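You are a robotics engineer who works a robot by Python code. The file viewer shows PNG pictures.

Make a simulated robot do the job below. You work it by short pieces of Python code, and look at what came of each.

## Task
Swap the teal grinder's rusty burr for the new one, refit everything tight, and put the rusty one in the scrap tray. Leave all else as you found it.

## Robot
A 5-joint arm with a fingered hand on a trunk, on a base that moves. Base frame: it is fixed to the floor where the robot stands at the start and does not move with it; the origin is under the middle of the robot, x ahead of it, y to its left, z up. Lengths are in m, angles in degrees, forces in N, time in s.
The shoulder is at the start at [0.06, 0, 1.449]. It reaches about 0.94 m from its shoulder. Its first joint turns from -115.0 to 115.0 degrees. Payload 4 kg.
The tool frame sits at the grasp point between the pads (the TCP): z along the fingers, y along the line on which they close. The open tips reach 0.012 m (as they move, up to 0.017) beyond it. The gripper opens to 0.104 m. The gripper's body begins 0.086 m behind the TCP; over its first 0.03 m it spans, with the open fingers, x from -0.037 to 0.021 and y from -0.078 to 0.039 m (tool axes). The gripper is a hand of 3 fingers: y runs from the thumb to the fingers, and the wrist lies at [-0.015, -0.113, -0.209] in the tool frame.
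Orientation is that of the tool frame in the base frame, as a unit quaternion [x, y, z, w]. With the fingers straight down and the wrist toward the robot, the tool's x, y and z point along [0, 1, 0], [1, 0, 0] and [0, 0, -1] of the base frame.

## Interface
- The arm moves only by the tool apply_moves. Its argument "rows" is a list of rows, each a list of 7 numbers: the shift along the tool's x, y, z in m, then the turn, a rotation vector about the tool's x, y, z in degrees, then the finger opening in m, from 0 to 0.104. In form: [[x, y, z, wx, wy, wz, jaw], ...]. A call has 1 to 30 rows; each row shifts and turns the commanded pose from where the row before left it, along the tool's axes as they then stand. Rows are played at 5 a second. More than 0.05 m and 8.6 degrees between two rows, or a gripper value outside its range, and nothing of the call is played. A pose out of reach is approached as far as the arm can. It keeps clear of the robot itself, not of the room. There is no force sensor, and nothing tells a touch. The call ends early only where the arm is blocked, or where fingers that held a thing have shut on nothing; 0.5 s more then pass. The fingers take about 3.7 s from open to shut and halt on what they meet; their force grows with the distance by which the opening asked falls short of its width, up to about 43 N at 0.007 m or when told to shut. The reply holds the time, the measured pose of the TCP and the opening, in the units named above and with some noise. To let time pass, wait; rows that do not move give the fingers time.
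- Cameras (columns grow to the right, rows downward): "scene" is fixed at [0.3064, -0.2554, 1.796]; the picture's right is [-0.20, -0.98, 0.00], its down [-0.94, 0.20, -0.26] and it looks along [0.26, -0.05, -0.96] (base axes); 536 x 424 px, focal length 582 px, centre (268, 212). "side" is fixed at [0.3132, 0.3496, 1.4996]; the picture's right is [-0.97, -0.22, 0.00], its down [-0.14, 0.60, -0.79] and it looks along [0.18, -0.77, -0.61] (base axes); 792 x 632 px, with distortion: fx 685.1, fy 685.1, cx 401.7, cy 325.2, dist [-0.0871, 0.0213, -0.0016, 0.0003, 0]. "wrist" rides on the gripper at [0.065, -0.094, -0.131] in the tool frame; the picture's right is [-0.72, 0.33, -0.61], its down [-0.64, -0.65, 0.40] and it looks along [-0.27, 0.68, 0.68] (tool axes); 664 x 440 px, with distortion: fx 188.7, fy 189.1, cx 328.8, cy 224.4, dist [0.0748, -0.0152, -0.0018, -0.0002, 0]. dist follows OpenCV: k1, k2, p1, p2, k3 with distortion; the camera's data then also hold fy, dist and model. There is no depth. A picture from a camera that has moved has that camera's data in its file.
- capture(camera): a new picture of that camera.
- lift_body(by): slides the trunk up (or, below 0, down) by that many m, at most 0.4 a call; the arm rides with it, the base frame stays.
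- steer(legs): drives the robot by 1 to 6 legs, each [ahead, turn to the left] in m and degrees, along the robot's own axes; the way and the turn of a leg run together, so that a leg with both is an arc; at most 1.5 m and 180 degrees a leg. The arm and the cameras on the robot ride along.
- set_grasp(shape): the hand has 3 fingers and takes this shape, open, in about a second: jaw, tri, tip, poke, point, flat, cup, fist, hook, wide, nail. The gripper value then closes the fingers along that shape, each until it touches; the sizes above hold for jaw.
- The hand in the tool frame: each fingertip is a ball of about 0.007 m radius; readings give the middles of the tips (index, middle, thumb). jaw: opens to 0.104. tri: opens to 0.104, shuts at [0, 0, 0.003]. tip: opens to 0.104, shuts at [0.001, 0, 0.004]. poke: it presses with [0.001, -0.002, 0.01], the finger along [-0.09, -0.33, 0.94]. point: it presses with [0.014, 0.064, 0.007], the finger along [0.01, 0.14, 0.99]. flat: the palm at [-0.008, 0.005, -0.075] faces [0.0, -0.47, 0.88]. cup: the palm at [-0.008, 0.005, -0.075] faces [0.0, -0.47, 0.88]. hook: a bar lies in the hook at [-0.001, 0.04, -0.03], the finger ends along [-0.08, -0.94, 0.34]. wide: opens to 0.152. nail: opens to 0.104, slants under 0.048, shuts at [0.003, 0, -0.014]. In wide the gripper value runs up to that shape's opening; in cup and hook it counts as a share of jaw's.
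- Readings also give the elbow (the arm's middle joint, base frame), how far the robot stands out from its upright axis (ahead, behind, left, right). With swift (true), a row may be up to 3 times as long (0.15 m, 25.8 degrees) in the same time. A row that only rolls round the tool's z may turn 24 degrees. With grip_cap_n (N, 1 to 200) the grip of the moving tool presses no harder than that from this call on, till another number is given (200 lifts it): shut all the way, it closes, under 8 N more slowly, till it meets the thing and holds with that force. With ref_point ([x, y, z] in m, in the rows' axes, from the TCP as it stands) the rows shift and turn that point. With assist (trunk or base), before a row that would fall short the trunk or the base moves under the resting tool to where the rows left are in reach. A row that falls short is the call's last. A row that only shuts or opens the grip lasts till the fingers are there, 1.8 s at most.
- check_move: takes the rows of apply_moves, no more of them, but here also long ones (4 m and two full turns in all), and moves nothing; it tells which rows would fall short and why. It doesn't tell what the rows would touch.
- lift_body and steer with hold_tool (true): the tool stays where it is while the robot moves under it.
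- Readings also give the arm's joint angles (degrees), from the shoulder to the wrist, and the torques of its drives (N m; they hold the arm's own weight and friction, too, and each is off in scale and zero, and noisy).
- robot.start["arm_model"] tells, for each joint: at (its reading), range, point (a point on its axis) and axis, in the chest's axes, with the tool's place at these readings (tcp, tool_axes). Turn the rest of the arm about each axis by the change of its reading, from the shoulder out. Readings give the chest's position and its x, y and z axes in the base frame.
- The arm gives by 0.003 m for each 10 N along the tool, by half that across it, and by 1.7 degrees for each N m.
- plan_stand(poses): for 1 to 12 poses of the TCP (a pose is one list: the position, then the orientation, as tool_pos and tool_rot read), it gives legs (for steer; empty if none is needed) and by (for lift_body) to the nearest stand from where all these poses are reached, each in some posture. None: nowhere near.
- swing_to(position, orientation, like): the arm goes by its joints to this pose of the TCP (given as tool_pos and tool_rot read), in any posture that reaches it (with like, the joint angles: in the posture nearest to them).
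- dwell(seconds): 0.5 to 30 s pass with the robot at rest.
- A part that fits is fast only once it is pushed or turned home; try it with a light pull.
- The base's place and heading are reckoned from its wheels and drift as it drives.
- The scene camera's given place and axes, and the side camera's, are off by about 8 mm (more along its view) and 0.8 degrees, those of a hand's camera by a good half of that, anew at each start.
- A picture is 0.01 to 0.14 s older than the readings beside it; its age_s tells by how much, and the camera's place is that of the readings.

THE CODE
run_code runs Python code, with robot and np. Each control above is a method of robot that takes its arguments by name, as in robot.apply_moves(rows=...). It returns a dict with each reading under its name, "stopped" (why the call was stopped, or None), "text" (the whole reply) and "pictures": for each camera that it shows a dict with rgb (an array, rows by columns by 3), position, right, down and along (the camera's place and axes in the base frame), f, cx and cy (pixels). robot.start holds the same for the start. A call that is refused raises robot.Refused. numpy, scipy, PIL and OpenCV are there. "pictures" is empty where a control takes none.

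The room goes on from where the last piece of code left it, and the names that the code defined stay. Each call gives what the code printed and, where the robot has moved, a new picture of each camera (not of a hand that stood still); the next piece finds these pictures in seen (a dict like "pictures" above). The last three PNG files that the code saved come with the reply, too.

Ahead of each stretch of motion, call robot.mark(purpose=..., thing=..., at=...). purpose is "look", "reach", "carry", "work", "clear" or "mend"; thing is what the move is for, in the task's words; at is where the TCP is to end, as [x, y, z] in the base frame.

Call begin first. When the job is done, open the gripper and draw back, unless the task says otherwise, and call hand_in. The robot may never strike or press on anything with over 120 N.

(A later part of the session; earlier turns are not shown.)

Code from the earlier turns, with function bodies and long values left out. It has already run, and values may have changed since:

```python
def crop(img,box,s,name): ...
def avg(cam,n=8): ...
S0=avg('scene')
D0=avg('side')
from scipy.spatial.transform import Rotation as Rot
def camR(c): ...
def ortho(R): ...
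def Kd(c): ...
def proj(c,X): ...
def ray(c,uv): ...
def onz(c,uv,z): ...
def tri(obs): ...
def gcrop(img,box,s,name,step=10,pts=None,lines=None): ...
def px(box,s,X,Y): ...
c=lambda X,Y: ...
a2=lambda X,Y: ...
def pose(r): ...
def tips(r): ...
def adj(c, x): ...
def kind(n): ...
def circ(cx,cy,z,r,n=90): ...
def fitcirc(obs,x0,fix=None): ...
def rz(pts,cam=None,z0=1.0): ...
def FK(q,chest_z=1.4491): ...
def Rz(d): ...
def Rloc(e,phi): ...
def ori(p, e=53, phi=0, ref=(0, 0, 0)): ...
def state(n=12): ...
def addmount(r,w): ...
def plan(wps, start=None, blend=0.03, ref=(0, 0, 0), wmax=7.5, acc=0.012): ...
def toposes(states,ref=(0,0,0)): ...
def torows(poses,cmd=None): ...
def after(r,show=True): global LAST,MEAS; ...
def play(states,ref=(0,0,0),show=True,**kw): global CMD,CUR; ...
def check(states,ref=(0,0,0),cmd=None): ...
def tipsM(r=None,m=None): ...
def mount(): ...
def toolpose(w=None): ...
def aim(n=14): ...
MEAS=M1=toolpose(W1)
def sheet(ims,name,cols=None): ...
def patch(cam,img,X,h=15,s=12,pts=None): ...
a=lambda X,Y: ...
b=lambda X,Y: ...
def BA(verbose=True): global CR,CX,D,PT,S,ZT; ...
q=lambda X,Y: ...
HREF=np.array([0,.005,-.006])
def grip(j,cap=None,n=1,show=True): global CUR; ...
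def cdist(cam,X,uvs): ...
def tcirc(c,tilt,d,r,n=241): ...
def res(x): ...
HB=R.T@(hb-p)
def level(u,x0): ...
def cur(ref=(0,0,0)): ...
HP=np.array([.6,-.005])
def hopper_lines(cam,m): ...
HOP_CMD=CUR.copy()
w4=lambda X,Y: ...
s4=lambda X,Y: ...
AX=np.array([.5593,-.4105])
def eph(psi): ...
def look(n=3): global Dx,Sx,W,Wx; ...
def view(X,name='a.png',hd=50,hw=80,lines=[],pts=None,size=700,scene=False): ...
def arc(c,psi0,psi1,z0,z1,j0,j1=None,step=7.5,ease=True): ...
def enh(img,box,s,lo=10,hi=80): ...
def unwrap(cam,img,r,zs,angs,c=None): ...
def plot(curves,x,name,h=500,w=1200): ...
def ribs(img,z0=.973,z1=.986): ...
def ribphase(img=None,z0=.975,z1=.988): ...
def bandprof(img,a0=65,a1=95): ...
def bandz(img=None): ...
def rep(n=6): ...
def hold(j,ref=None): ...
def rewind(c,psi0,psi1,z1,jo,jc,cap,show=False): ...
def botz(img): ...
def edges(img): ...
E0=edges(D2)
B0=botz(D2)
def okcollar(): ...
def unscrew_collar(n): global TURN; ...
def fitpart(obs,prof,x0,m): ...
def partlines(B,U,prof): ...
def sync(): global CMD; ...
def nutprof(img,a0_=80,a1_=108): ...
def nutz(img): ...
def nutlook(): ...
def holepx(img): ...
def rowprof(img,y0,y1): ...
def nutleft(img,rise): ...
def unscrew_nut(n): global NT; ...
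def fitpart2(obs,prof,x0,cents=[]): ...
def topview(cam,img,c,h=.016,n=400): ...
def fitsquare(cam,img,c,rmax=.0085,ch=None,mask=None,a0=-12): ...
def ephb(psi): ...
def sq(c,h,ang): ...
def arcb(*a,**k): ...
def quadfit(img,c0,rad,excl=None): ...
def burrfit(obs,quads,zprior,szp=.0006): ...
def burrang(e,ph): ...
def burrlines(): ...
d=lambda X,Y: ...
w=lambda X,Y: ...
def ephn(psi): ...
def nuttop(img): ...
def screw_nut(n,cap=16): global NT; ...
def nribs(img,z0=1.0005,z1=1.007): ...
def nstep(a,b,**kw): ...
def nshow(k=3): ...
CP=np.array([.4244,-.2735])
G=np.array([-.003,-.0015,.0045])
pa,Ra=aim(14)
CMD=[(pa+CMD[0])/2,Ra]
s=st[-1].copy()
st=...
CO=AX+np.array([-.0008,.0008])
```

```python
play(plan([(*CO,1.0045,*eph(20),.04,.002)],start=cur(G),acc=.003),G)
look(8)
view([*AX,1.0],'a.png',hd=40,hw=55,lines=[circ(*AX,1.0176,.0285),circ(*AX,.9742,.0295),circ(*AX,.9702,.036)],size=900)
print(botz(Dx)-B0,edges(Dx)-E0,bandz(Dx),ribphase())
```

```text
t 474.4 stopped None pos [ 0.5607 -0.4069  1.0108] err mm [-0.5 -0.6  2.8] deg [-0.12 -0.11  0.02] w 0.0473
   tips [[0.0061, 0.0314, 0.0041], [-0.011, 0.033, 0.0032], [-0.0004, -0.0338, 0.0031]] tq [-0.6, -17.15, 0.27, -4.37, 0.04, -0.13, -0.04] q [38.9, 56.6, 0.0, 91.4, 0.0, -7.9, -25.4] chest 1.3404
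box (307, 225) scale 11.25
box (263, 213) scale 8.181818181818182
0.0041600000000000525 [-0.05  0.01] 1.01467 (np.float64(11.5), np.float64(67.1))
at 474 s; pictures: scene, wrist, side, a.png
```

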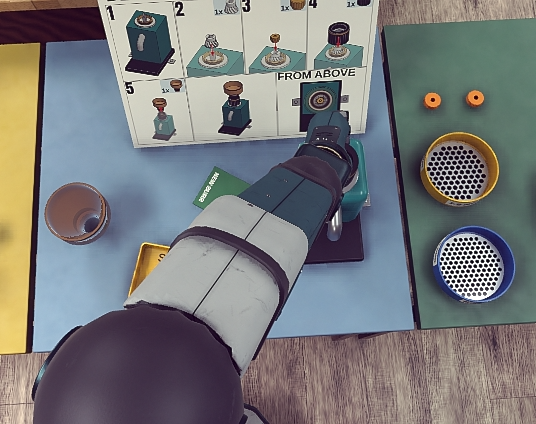

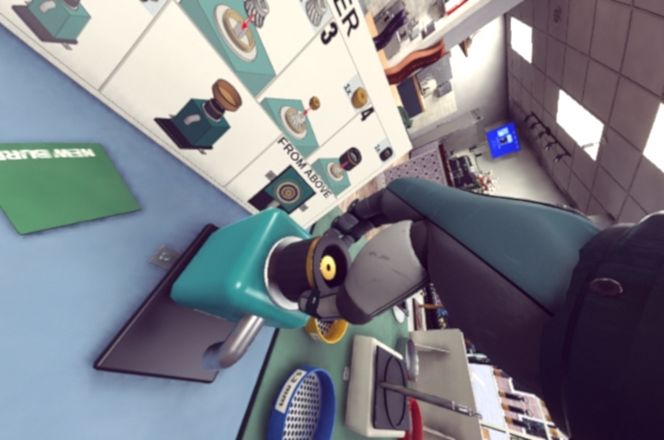

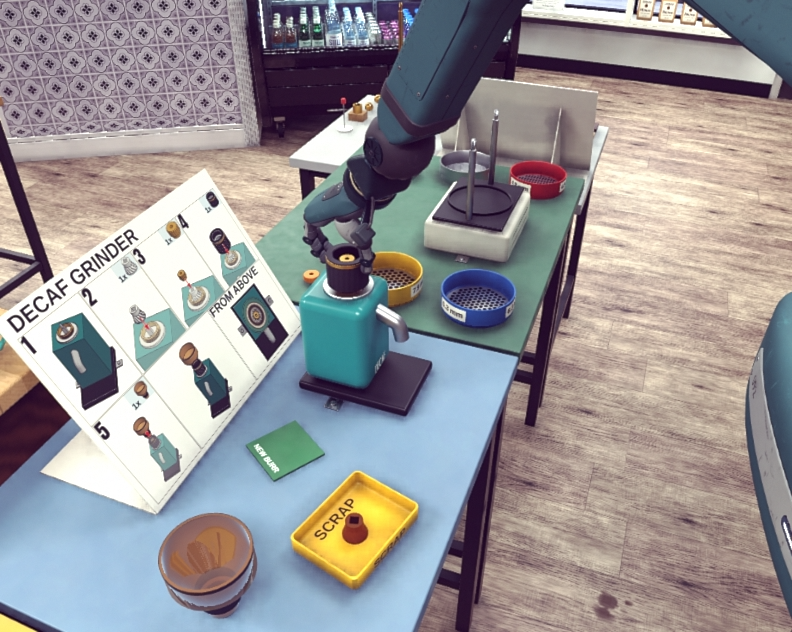

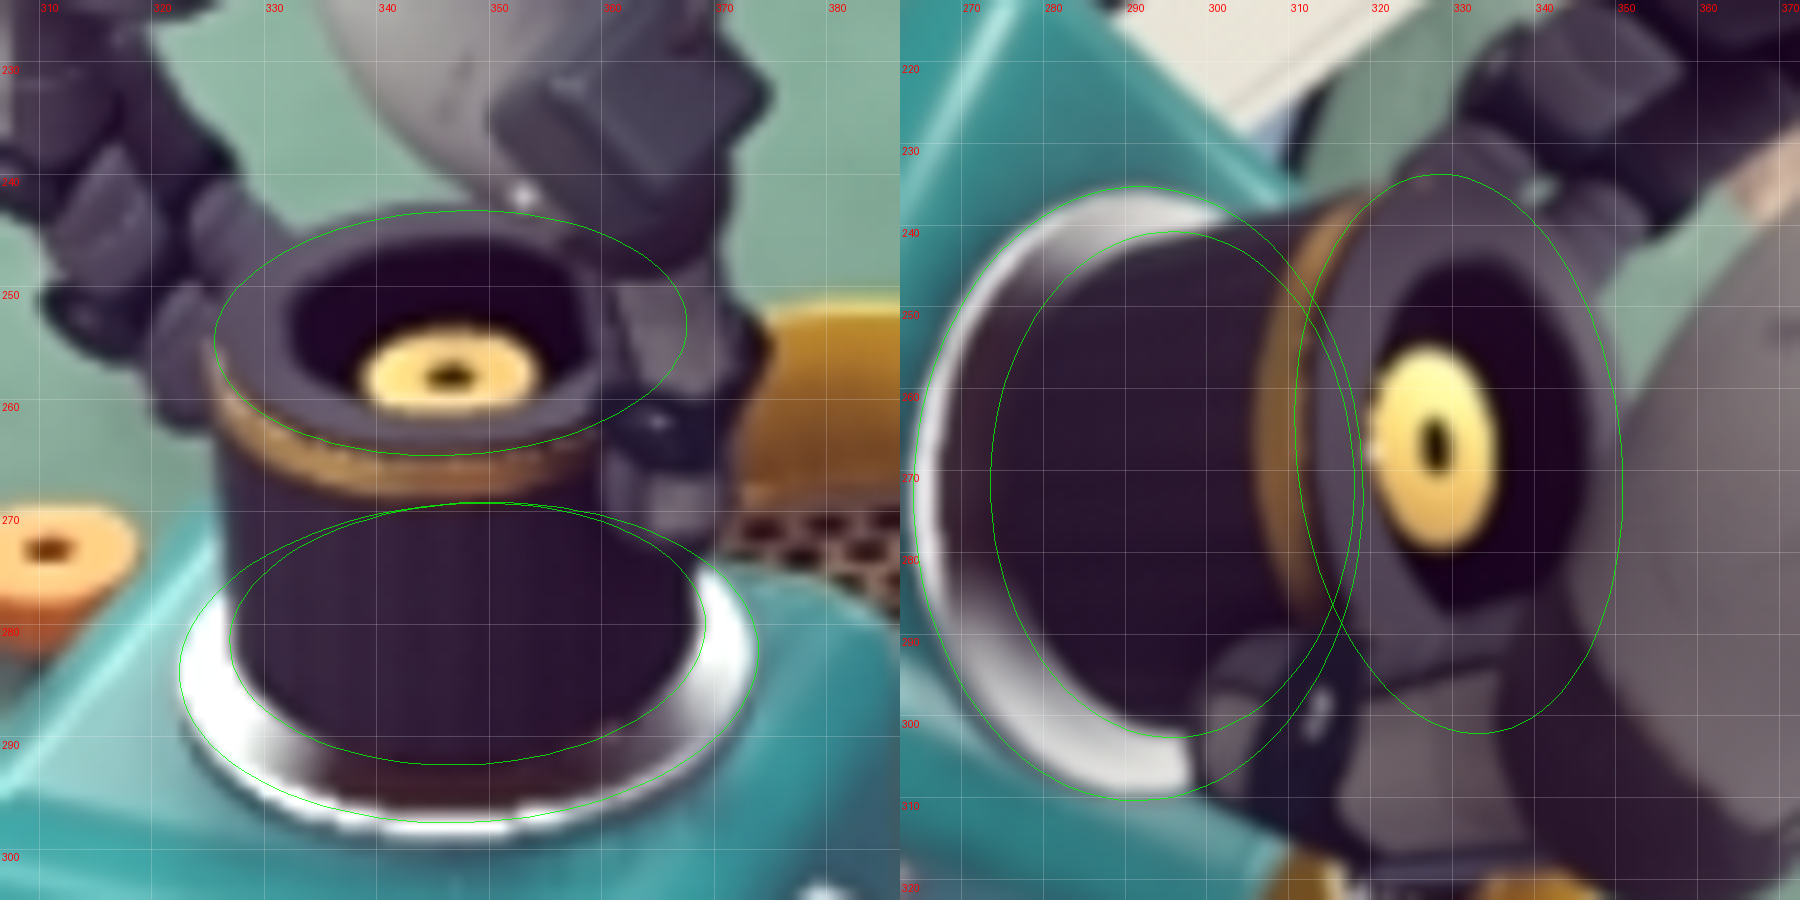

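```python
robot.mark(purpose='work',thing="the grinder's collar",at=[*AX,1.008])
play(arc(CO,20,0,1.0045,1.0045,.04,step=6),G)
look(8)
view([*AX,1.0],'a.png',hd=40,hw=55,lines=[circ(*AX,1.0176,.0285),circ(*AX,.9742,.0295),circ(*AX,.9702,.036)],size=900)
print(botz(Dx)-B0,edges(Dx)-E0,bandz(Dx),ribphase())
```

```text
t 475.9 stopped None pos [ 0.5609 -0.4105  1.0111] err mm [-0.6 -2.1  2.1] deg [-0.26  0.14  0.3 ] w 0.0472
   tips [[0.0058, 0.0313, 0.0043], [-0.0108, 0.0316, 0.0035], [0.0008, -0.0339, 0.0032]] tq [1.68, -18.83, 0.09, -5.53, 0.06, -0.45, -0.17] q [40.5, 57.0, 0.0, 89.1, 0.0, -3.1, -0.4] chest 1.3403
box (307, 225) scale 11.25
box (263, 214) scale 8.181818181818182
0.003990000000000049 [0.11 0.03] 1.01454 (np.float64(5.4), np.float64(67.5))
at 476 s; pictures: scene, wrist, side, a.png
```

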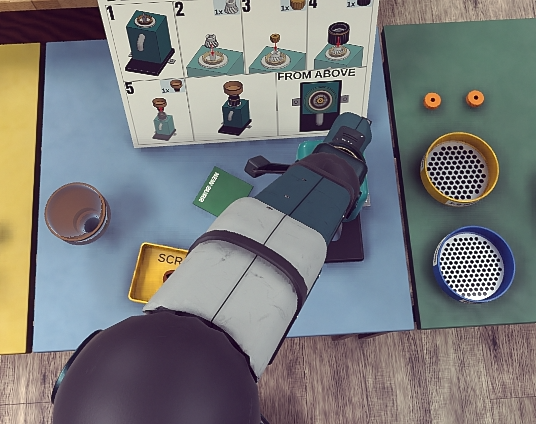

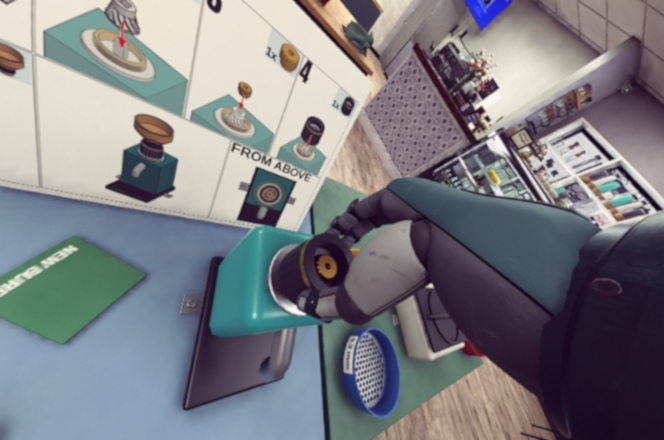

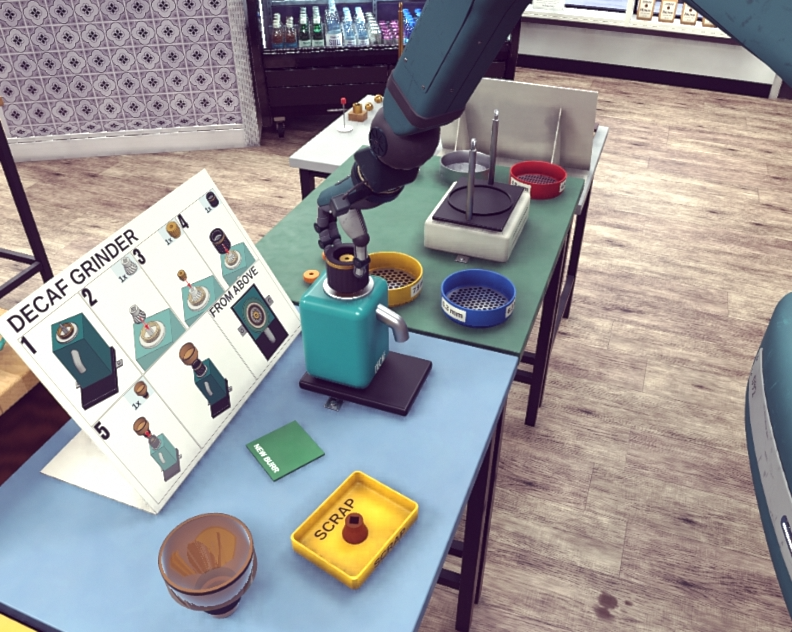

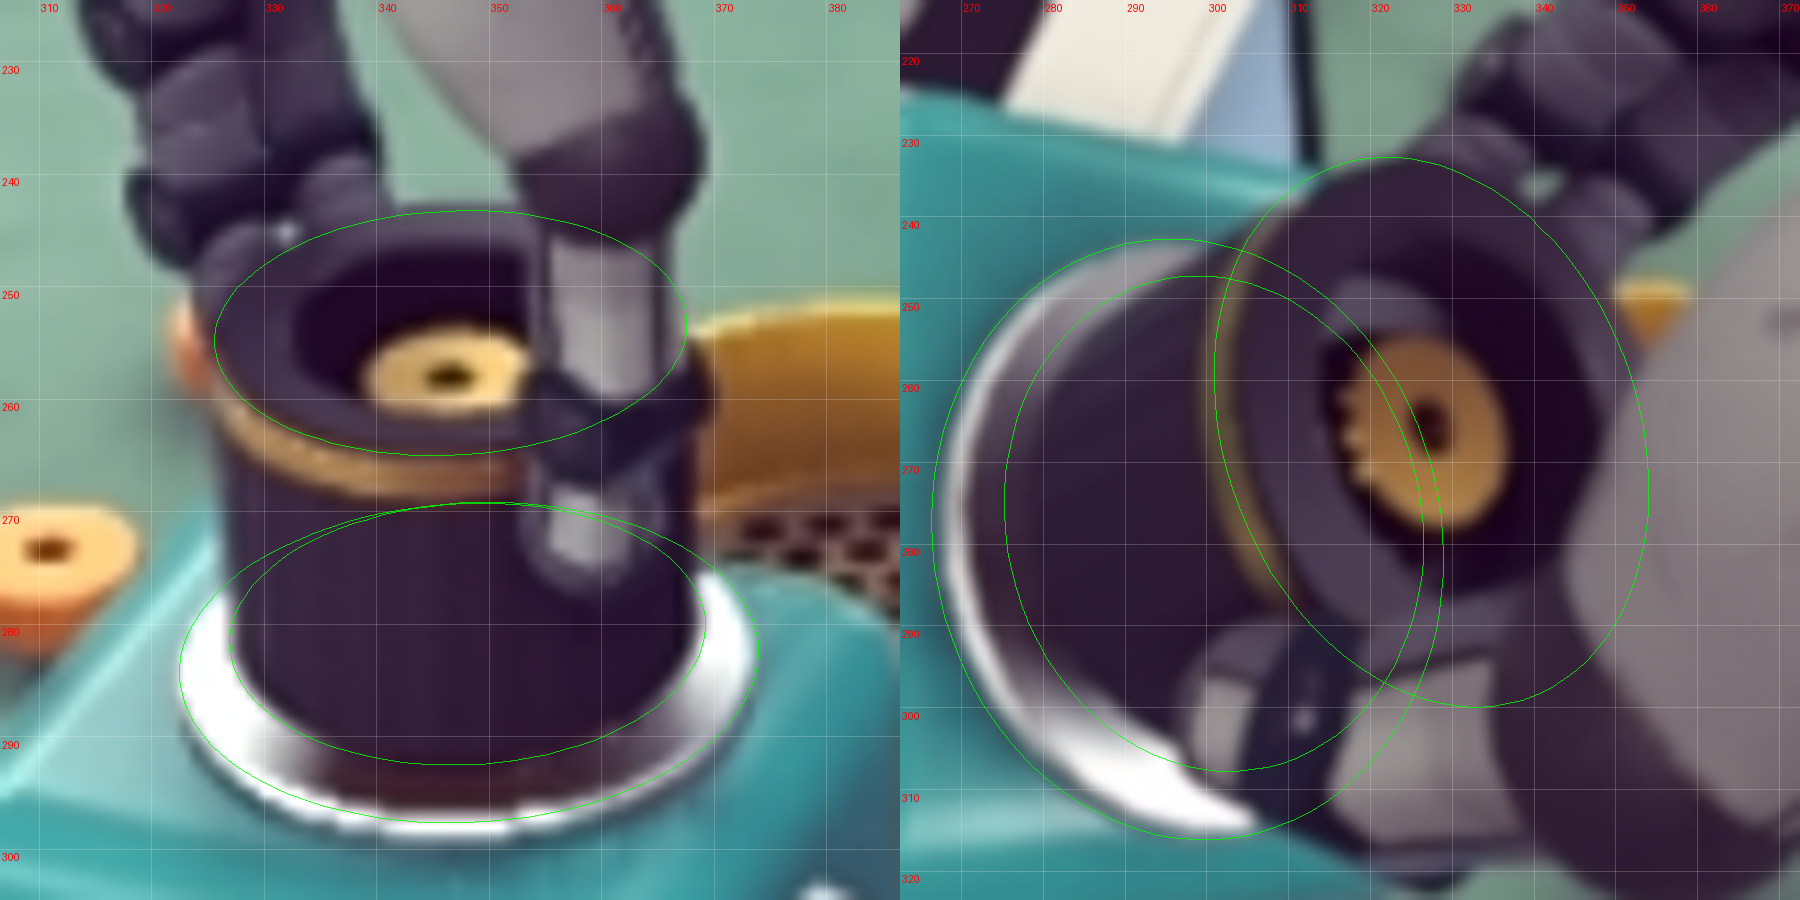

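```python
def cstat():
    im=avg('side',6);b=botz(im)-B0
    print('   turned',CT,'rise mm',round(b*1000,2),'band',round((bandz(im)-1.0107)*1000,2),'edges',edges(im)-E0,'rib',ribphase(im));return b
play(arc(AX,0,-42,1.005,1.005,.04,step=8),G);CT=65
rewind(AX,-42,42,1.0047,.064,.04,25,show=True);cstat()
play(arc(AX,42,-42,1.0047,1.0042,.04,step=8),G);CT+=89
rewind(AX,-42,42,1.0042,.064,.04,25,show=True);cstat()
```

```text
t 478.0 stopped None pos [ 0.5585 -0.4113  1.0103] err mm [-0.1  0.7 -0.1] deg [-0.11  0.55  0.21] w 0.0462
   tips [[0.0058, 0.0313, 0.0043], [-0.0106, 0.0317, 0.0031], [-0.0002, -0.0355, 0.0032]] tq [1.89, -19.44, 0.16, -4.81, 0.05, -1.29, 0.07] q [43.0, 59.7, 0.0, 101.9, 0.0, -35.4, 56.4] chest 1.3405
t 483.5 stopped None pos [ 0.5596 -0.4054  1.0053] err mm [-0.7 -0.3 -0.6] deg [ 0.07  0.03 -0.11] w 0.0485
   tips [[0.0064, 0.0318, 0.0035], [-0.0106, 0.0328, 0.0039], [-0.0003, -0.0339, 0.0035]] tq [-1.72, -19.3, 0.1, -5.04, 0.05, -0.82, -0.02] q [37.1, 58.2, 0.0, 100.5, 0.0, -32.7, -56.8] chest 1.3406
   turned 65 rise mm 3.86 band 3.64 edges [-0.06  0.04] rib (np.float64(7.2), np.float64(62.4))
t 487.3 stopped None pos [ 0.5572 -0.4123  1.0089] err mm [-1.4 -0.2 -0.6] deg [-0.09  0.36  0.  ] w 0.0451
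   tips [[0.0068, 0.0317, 0.0045], [-0.0106, 0.0305, 0.0029], [-0.0013, -0.035, 0.0023]] tq [1.87, -22.8, 0.01, -7.22, 0.05, -2.15, 0.23] q [43.0, 59.9, 0.0, 101.9, 0.0, -35.8, 56.7] chest 1.3404
t 492.7 stopped None pos [ 0.5603 -0.4059  1.0046] err mm [-0.  -0.8 -0.9] deg [-0.1  -0.1  -0.03] w 0.0483
   tips [[0.0074, 0.0311, 0.0043], [-0.011, 0.0314, 0.0039], [0.0002, -0.0356, 0.0032]] tq [-1.94, -18.93, 0.09, -3.79, 0.06, -0.67, 0.06] q [37.2, 58.4, 0.0, 100.3, 0.0, -32.8, -56.9] chest 1.3398
   turned 154 rise mm 3.25 band 3.07 edges [-0.01  0.06] rib (np.float64(9.2), np.float64(65.5))
at 493 s; pictures: scene, wrist, side
```

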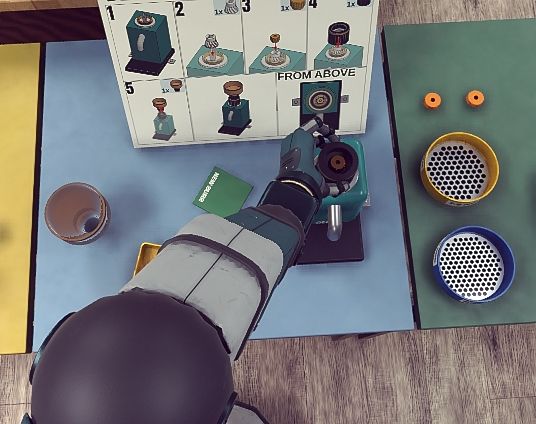

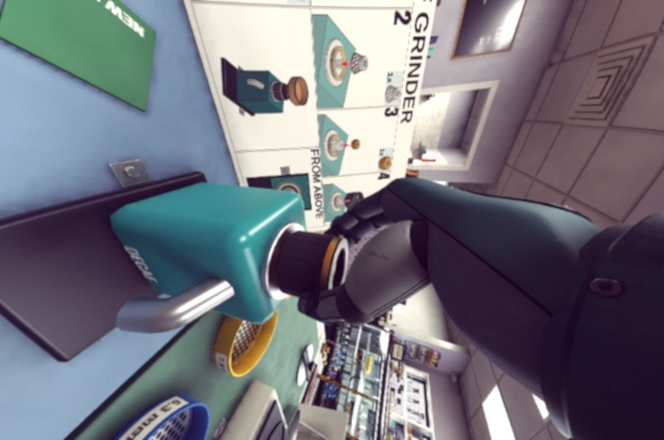

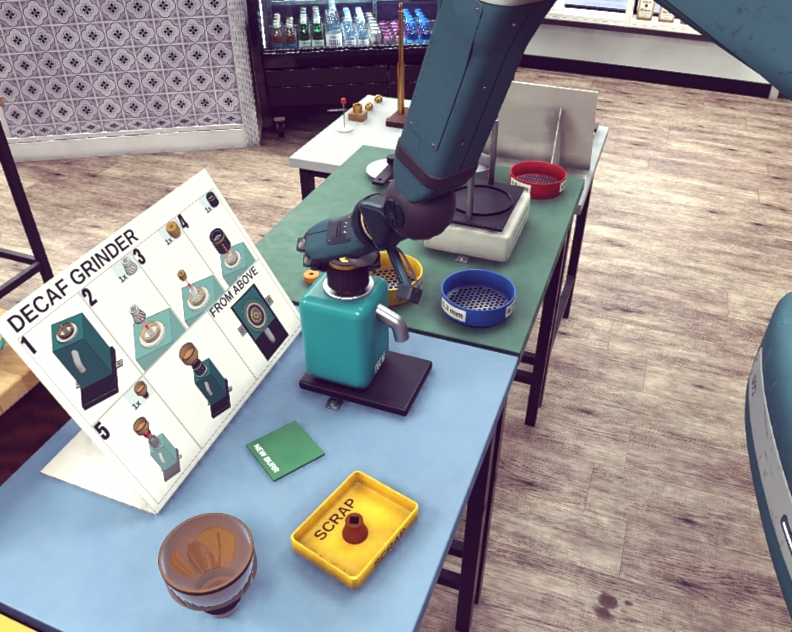

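```python
for k in range(6):
    z0=1.001+(720-CT)/180e3;z1=1.001+max(0,720-CT-89)/180e3
    r=play(arc(AX,42,-42,z0,z1,.04,step=8),G);CT+=89
    if r['stopped'] or r['joint torques'][-1]>.5 or np.linalg.norm(MEAS[0]-CMD[0])>.005: print('resistance');break
    rewind(AX,-42,42,z1,.064,.04,25 if k<5 else 32,show=False);cstat()
```

```text
t 496.6 stopped None pos [ 0.5553 -0.4127  1.0082] err mm [-3.3 -0.6 -0.8] deg [ 0.03  0.43 -0.04] w 0.0444
   tips [[0.0057, 0.0305, 0.0048], [-0.0108, 0.0288, 0.0031], [-0.0013, -0.0364, 0.0023]] tq [2.04, -22.87, 0.06, -7.01, 0.04, -2.22, 0.3] q [43.1, 60.0, 0.0, 101.7, 0.0, -35.5, 56.6] chest 1.3408
   turned 243 rise mm 2.84 band 2.52 edges [0.   0.05] rib (np.float64(9.4), np.float64(71.1))
t 505.9 stopped None pos [ 0.5564 -0.4126  1.0073] err mm [-2.2 -0.6 -1.2] deg [ 0.14  0.46 -0.02] w 0.0441
   tips [[0.0062, 0.0311, 0.0048], [-0.0107, 0.0302, 0.0036], [-0.0006, -0.0349, 0.0033]] tq [2.28, -22.24, 0.12, -7.5, 0.05, -2.16, 0.26] q [43.1, 60.0, 0.0, 101.8, 0.0, -35.5, 56.7] chest 1.3407
   turned 332 rise mm 2.3 band 2.07 edges [0.   0.06] rib (np.float64(9.3), np.float64(65.3))
t 515.0 stopped None pos [ 0.5572 -0.4122  1.0081] err mm [-1.4 -0.1  0. ] deg [0.19 0.61 0.05] w 0.0449
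   tips [[0.0056, 0.0302, 0.0041], [-0.011, 0.0301, 0.0034], [-0.0019, -0.0345, 0.0028]] tq [2.04, -22.9, 0.1, -8.4, 0.05, -2.55, 0.29] q [43.1, 60.0, 0.0, 101.7, 0.0, -35.2, 56.6] chest 1.3403
   turned 421 rise mm 1.65 band 1.54 edges [0.   0.06] rib (np.float64(10.3), np.float64(66.3))
t 524.2 stopped None pos [ 0.5556 -0.4122  1.0068] err mm [-3.  -0.1 -0.7] deg [ 0.2   0.72 -0.1 ] w 0.0446
   tips [[0.0061, 0.031, 0.003], [-0.0124, 0.0303, 0.0033], [-0.0023, -0.0349, 0.0029]] tq [2.77, -22.42, 0.06, -7.69, 0.04, -2.45, 0.27] q [43.1, 60.0, 0.0, 101.7, 0.0, -35.2, 56.5] chest 1.3403
   turned 510 rise mm 1.24 band 1.09 edges [-0.03  0.07] rib (np.float64(10.5), np.float64(66.6))
t 533.6 stopped None pos [ 0.557  -0.4134  1.0055] err mm [-1.6 -1.4 -1.5] deg [0.03 0.47 0.03] w 0.045
   tips [[0.006, 0.0307, 0.004], [-0.0122, 0.0286, 0.0029], [-0.002, -0.0345, 0.0021]] tq [3.94, -21.68, 0.11, -7.14, 0.05, -1.98, 0.18] q [43.2, 60.3, 0.0, 101.6, 0.0, -35.6, 56.6] chest 1.3399
   turned 599 rise mm 0.81 band 0.55 edges [-0.04  0.06] rib (np.float64(10.3), np.float64(61.6))
t 542.9 stopped None pos [ 0.5554 -0.4137  1.0051] err mm [-3.2 -1.6 -1.5] deg [0.02 0.56 0.01] w 0.0445
   tips [[0.0056, 0.0312, 0.0039], [-0.0117, 0.0295, 0.0037], [-0.0017, -0.0357, 0.0035]] tq [1.58, -22.47, 0.15, -7.89, 0.04, -2.43, 0.29] q [43.2, 60.3, 0.0, 101.7, 0.0, -35.6, 56.5] chest 1.3401
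   turned 688 rise mm 0.06 band 0.05 edges [0.   0.06] rib (np.float64(9.9), np.float64(59.7))
at 548 s; pictures: scene, wrist, side
```

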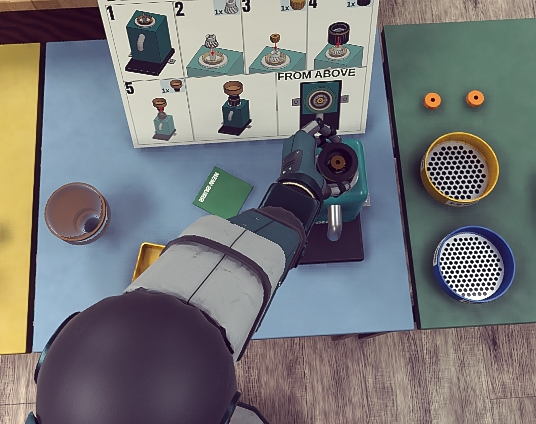

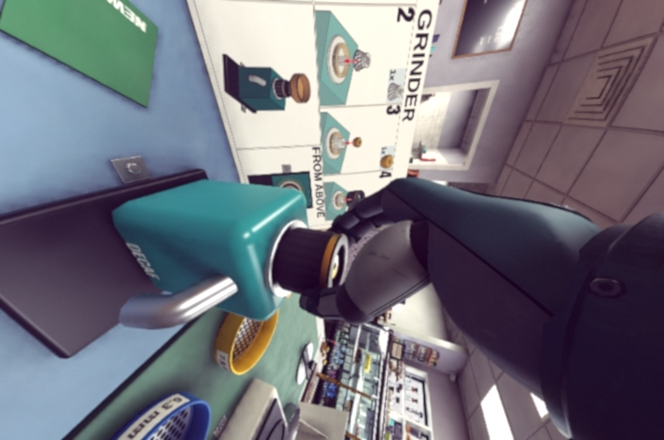

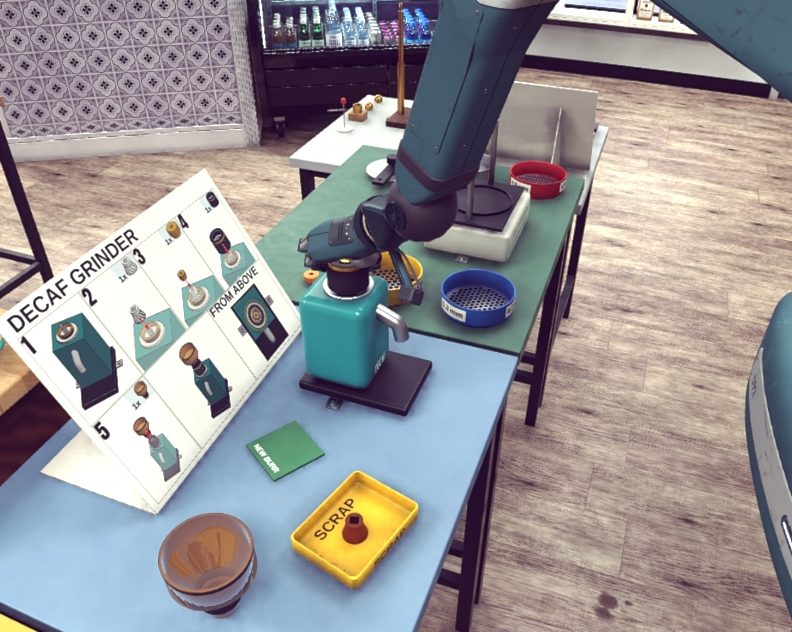

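```python
ps=42;ph=ribphase()[0];stall=0
for p2 in (24,14,4,-6,-16,-26,-36):
    r=play(arc(AX,ps,p2,1.001,1.001,.04,step=7),G)
    ph2,amp=ribphase();exp=(ps-p2)*1.06
    lag=((ph2-ph)+exp+2.5)%15-2.5
    print('  psi',p2,'rib',ph2,amp,'lag',round(lag,1),'of',round(exp,1),'rise',round((botz(avg('side',4))-B0)*1000,2))
    ps=p2;ph=ph2
    if lag>6 or r['joint torques'][-1]>.45 or r['stopped'] or np.linalg.norm(MEAS[0]-CMD[0])>.006: break
look(6)
view([*AX,1.0],'a.png',hd=40,hw=55,lines=[circ(*AX,1.0136,.0285),circ(*AX,.9702,.0295)],size=800)
```

```text
t 550.1 stopped None pos [ 0.5598 -0.41    1.0034] err mm [-2.  -3.3 -0.8] deg [-0.47  0.28  0.44] w 0.0436
   tips [[0.0073, 0.0333, 0.0036], [-0.0121, 0.0313, 0.0036], [-0.0003, -0.0329, 0.0031]] tq [-1.59, -21.67, 0.1, -7.49, 0.04, -1.42, 0.23] q [38.8, 57.4, 0.0, 91.9, 0.0, -10.5, -31.5] chest 1.3394
  psi 24 rib 8.9 66.9 lag 3.1 of 19.1 rise -0.11
t 551.2 stopped None pos [ 0.56   -0.4101  1.0038] err mm [-2.3 -2.3 -1.1] deg [-0.47  0.41  0.51] w 0.0439
   tips [[0.0071, 0.0326, 0.0041], [-0.0121, 0.0313, 0.0036], [-0.002, -0.033, 0.0033]] tq [-1.88, -22.42, 0.11, -7.48, 0.05, -1.37, 0.34] q [39.6, 57.6, 0.0, 89.6, 0.0, -5.6, -18.5] chest 1.3394
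  psi 14 rib 0.1 61.8 lag 1.8 of 10.6 rise -0.03
t 552.3 stopped None pos [ 0.5611 -0.4091  1.0046] err mm [-1.3 -0.4 -0.8] deg [-0.38  0.4   0.78] w 0.0445
   tips [[0.006, 0.0309, 0.0047], [-0.0121, 0.0313, 0.0036], [0.0014, -0.0343, 0.0032]] tq [-0.43, -22.94, 0.12, -9.23, 0.04, -1.81, 0.45] q [40.2, 57.9, 0.0, 88.6, 0.0, -3.6, -5.9] chest 1.3394
  psi 4 rib 11.8 61.3 lag 7.3 of 10.6 rise -0.01
box (307, 225) scale 10.0
box (268, 212) scale 7.2727272727272725
at 552 s; pictures: scene, wrist, side, a.png
```

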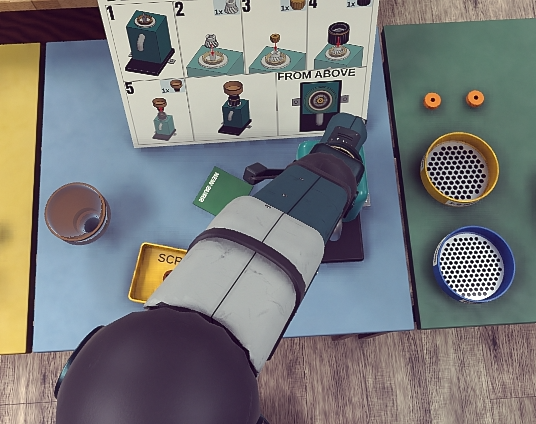

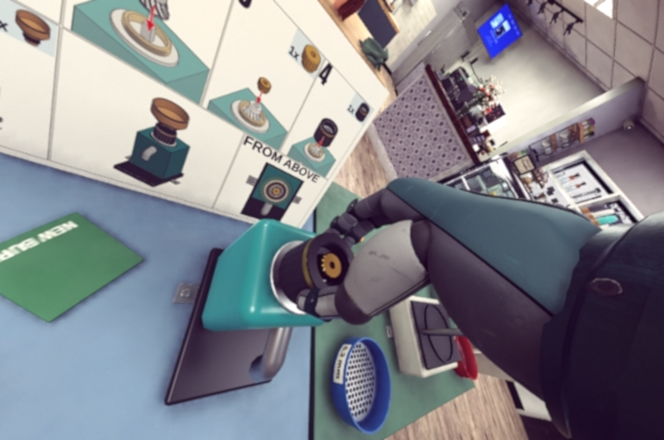

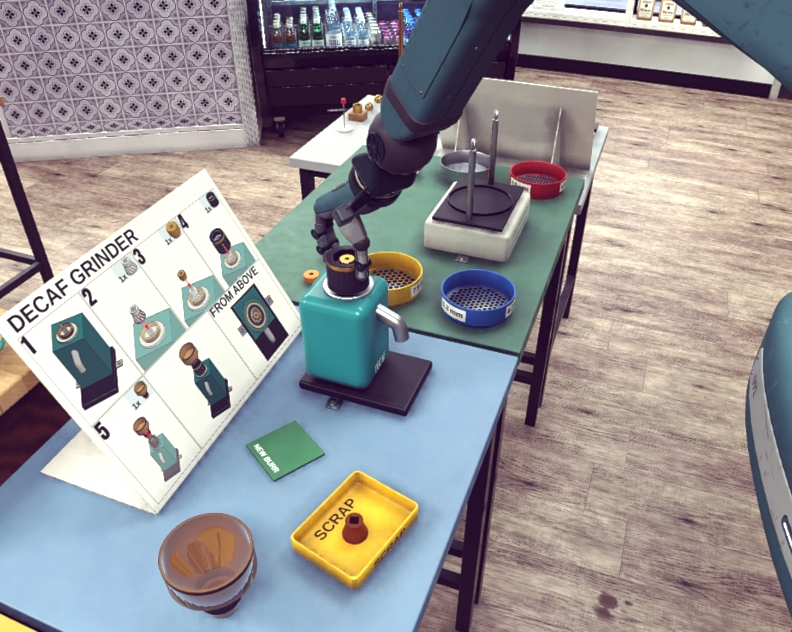

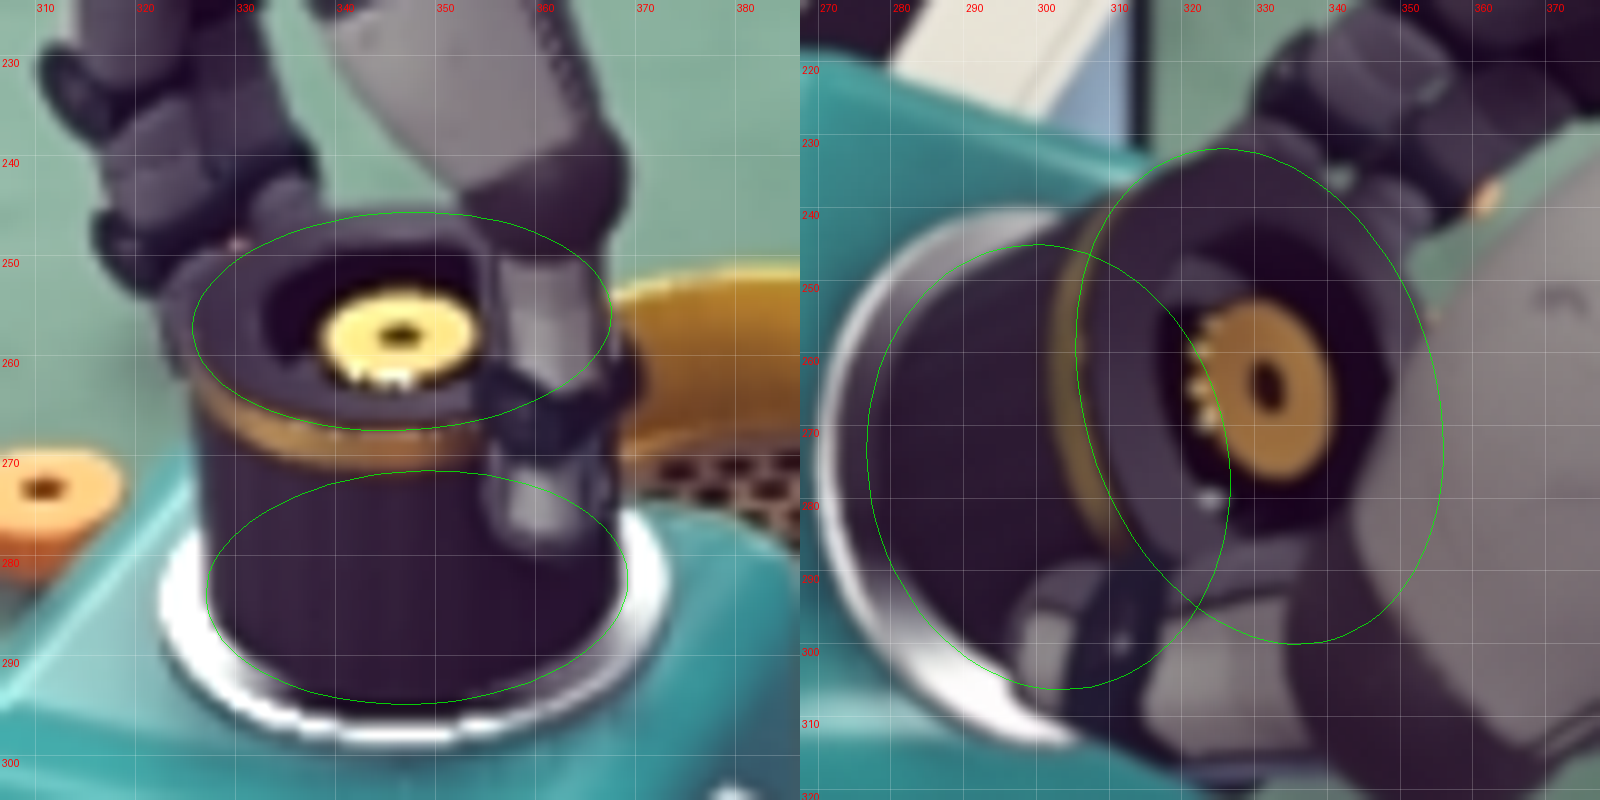

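```python
for p2 in (-5,-14,-23):
    r=play(arc(AX,ps,p2,1.001,1.001,.04,step=7),G,grip_cap_n=40)
    ph2,amp=ribphase();mv=-(((ph2-ph)+12)%15-12)
    print('  psi',p2,'rib',ph2,amp,'moved',round(mv,1),'rise',round((botz(avg('side',4))-B0)*1000,2))
    ps=p2;ph=ph2
    if abs(mv)<1.5 or r['joint torques'][-1]>1.0 or r['stopped'] or np.linalg.norm(MEAS[0]-CMD[0])>.006: break
look(6)
view([*AX,1.0],'a.png',hd=40,hw=55,lines=[circ(*AX,1.0136,.0285),circ(*AX,.9702,.0295)],size=800)
```

```text
t 553.4 stopped None pos [ 0.5642 -0.4069  1.0066] err mm [2.  2.8 0.9] deg [-0.54  0.49  1.21] w 0.0437
   tips [[0.0061, 0.0298, 0.0035], [-0.0117, 0.0325, 0.004], [-0.0027, -0.0341, 0.0025]] tq [1.1, -23.31, 0.16, -8.52, 0.05, -1.58, 0.66] q [40.6, 57.8, 0.0, 89.1, 0.0, -4.2, 5.2] chest 1.3394
  psi -5 rib 11.7 57.9 moved 0.1 rise 0.0
box (307, 225) scale 10.0
box (271, 216) scale 7.2727272727272725
at 553 s; pictures: scene, wrist, side, a.png
```

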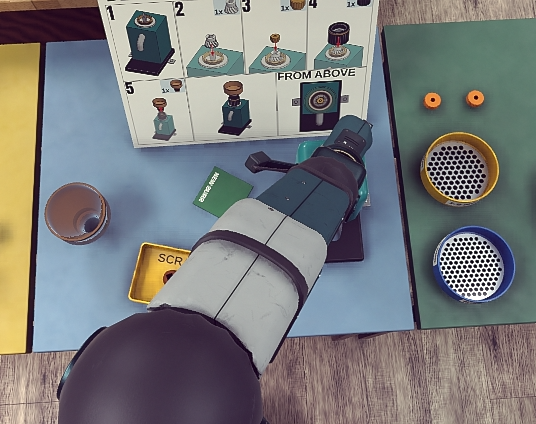

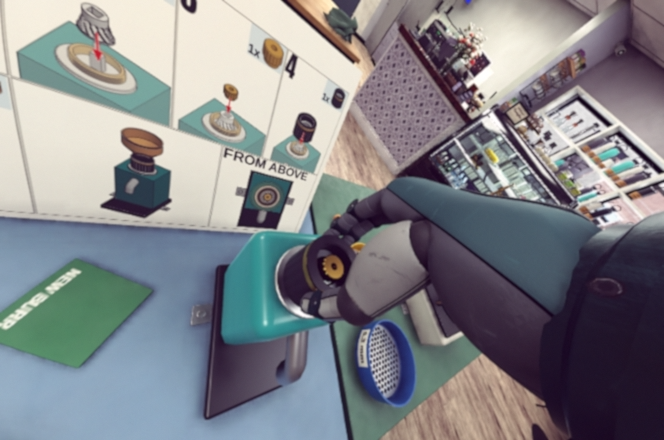

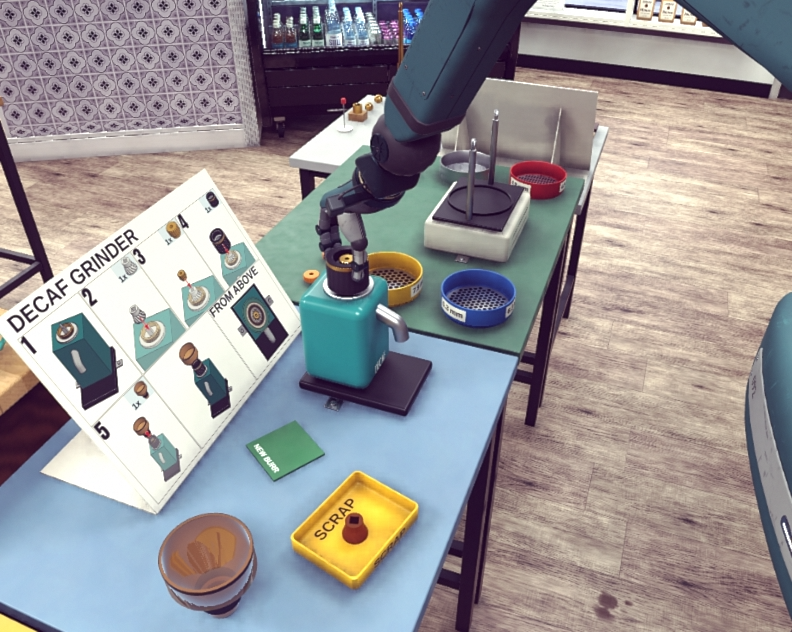

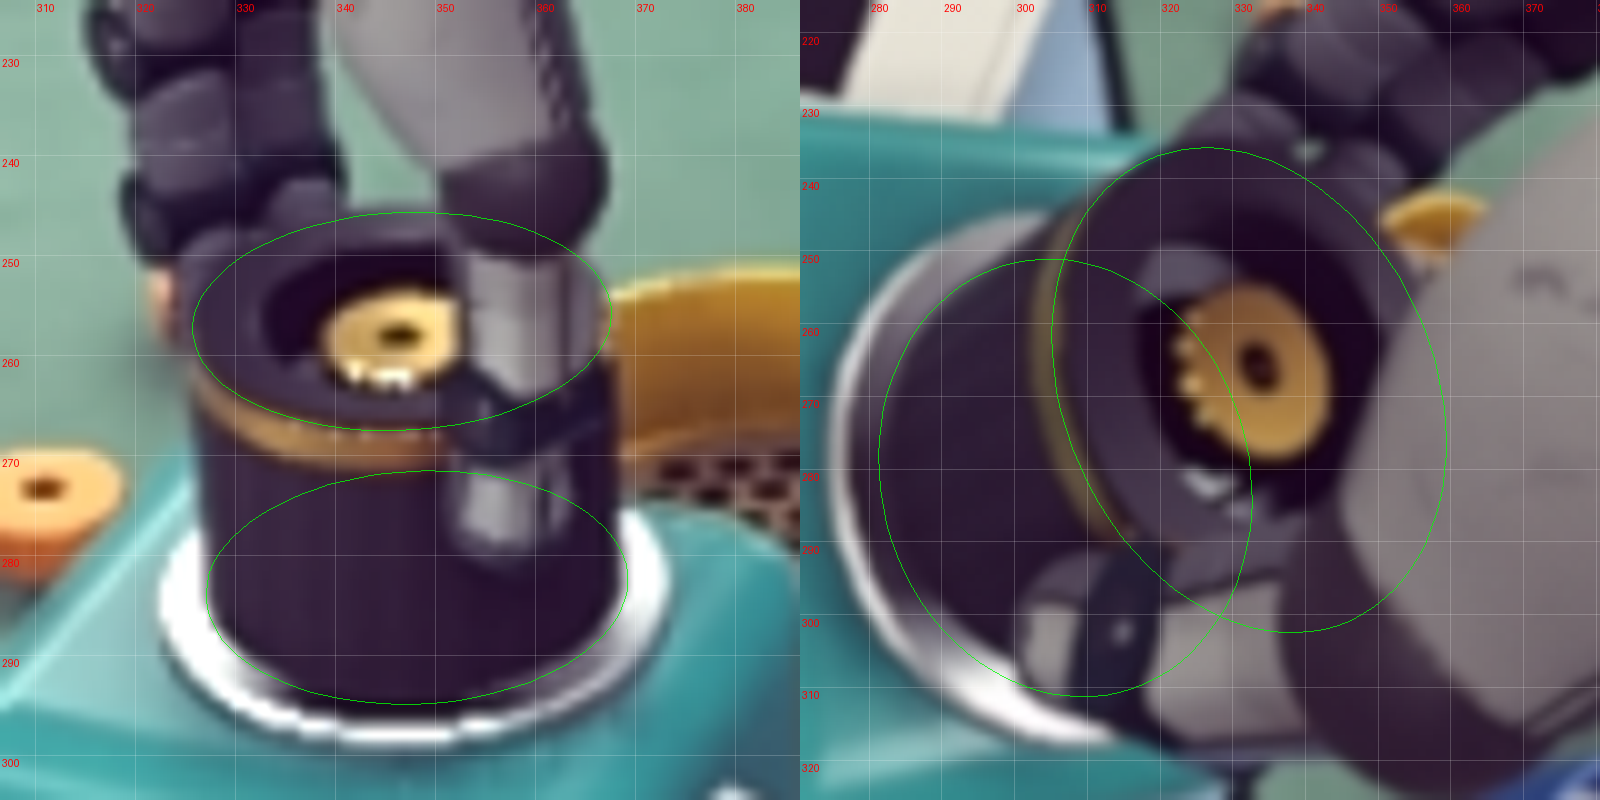

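```python
look(10)
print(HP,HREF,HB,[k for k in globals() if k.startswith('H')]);print(HOP_CMD)
for k in ('HPROF','HU'):
    if k in globals(): print(k,globals()[k])
L=[circ(*HP[:2],.9008,.0485),circ(*HP[:2],.8003,.018)]
ims=[]
for cam,img,h in [(D,Dx,62),(S,Sx,45)]:
    u=proj(cam,[*HP[:2],.87])[0].round().astype(int); box=tuple(int(x) for x in (u[0]-h,u[1]-h,u[0]+h,u[1]+h)); print('box',box[:2],'scale',900/2/h)
    ims.append(gcrop(img['rgb'],box,900/2/h,None,lines=[proj(cam,l) for l in L]))
sheet(ims,'a.png')
sheet([gcrop(D0['rgb'],(295,180,395,310),7,None),gcrop(S0['rgb'],(290,95,400,225),7,None)],'b.png')
```

```text
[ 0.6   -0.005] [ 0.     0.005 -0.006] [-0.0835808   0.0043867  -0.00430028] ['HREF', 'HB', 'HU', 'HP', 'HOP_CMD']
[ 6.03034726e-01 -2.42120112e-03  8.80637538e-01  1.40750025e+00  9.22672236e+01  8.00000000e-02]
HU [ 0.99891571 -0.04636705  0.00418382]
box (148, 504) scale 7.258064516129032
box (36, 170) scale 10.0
at 553 s; pictures: a.png, b.png
```

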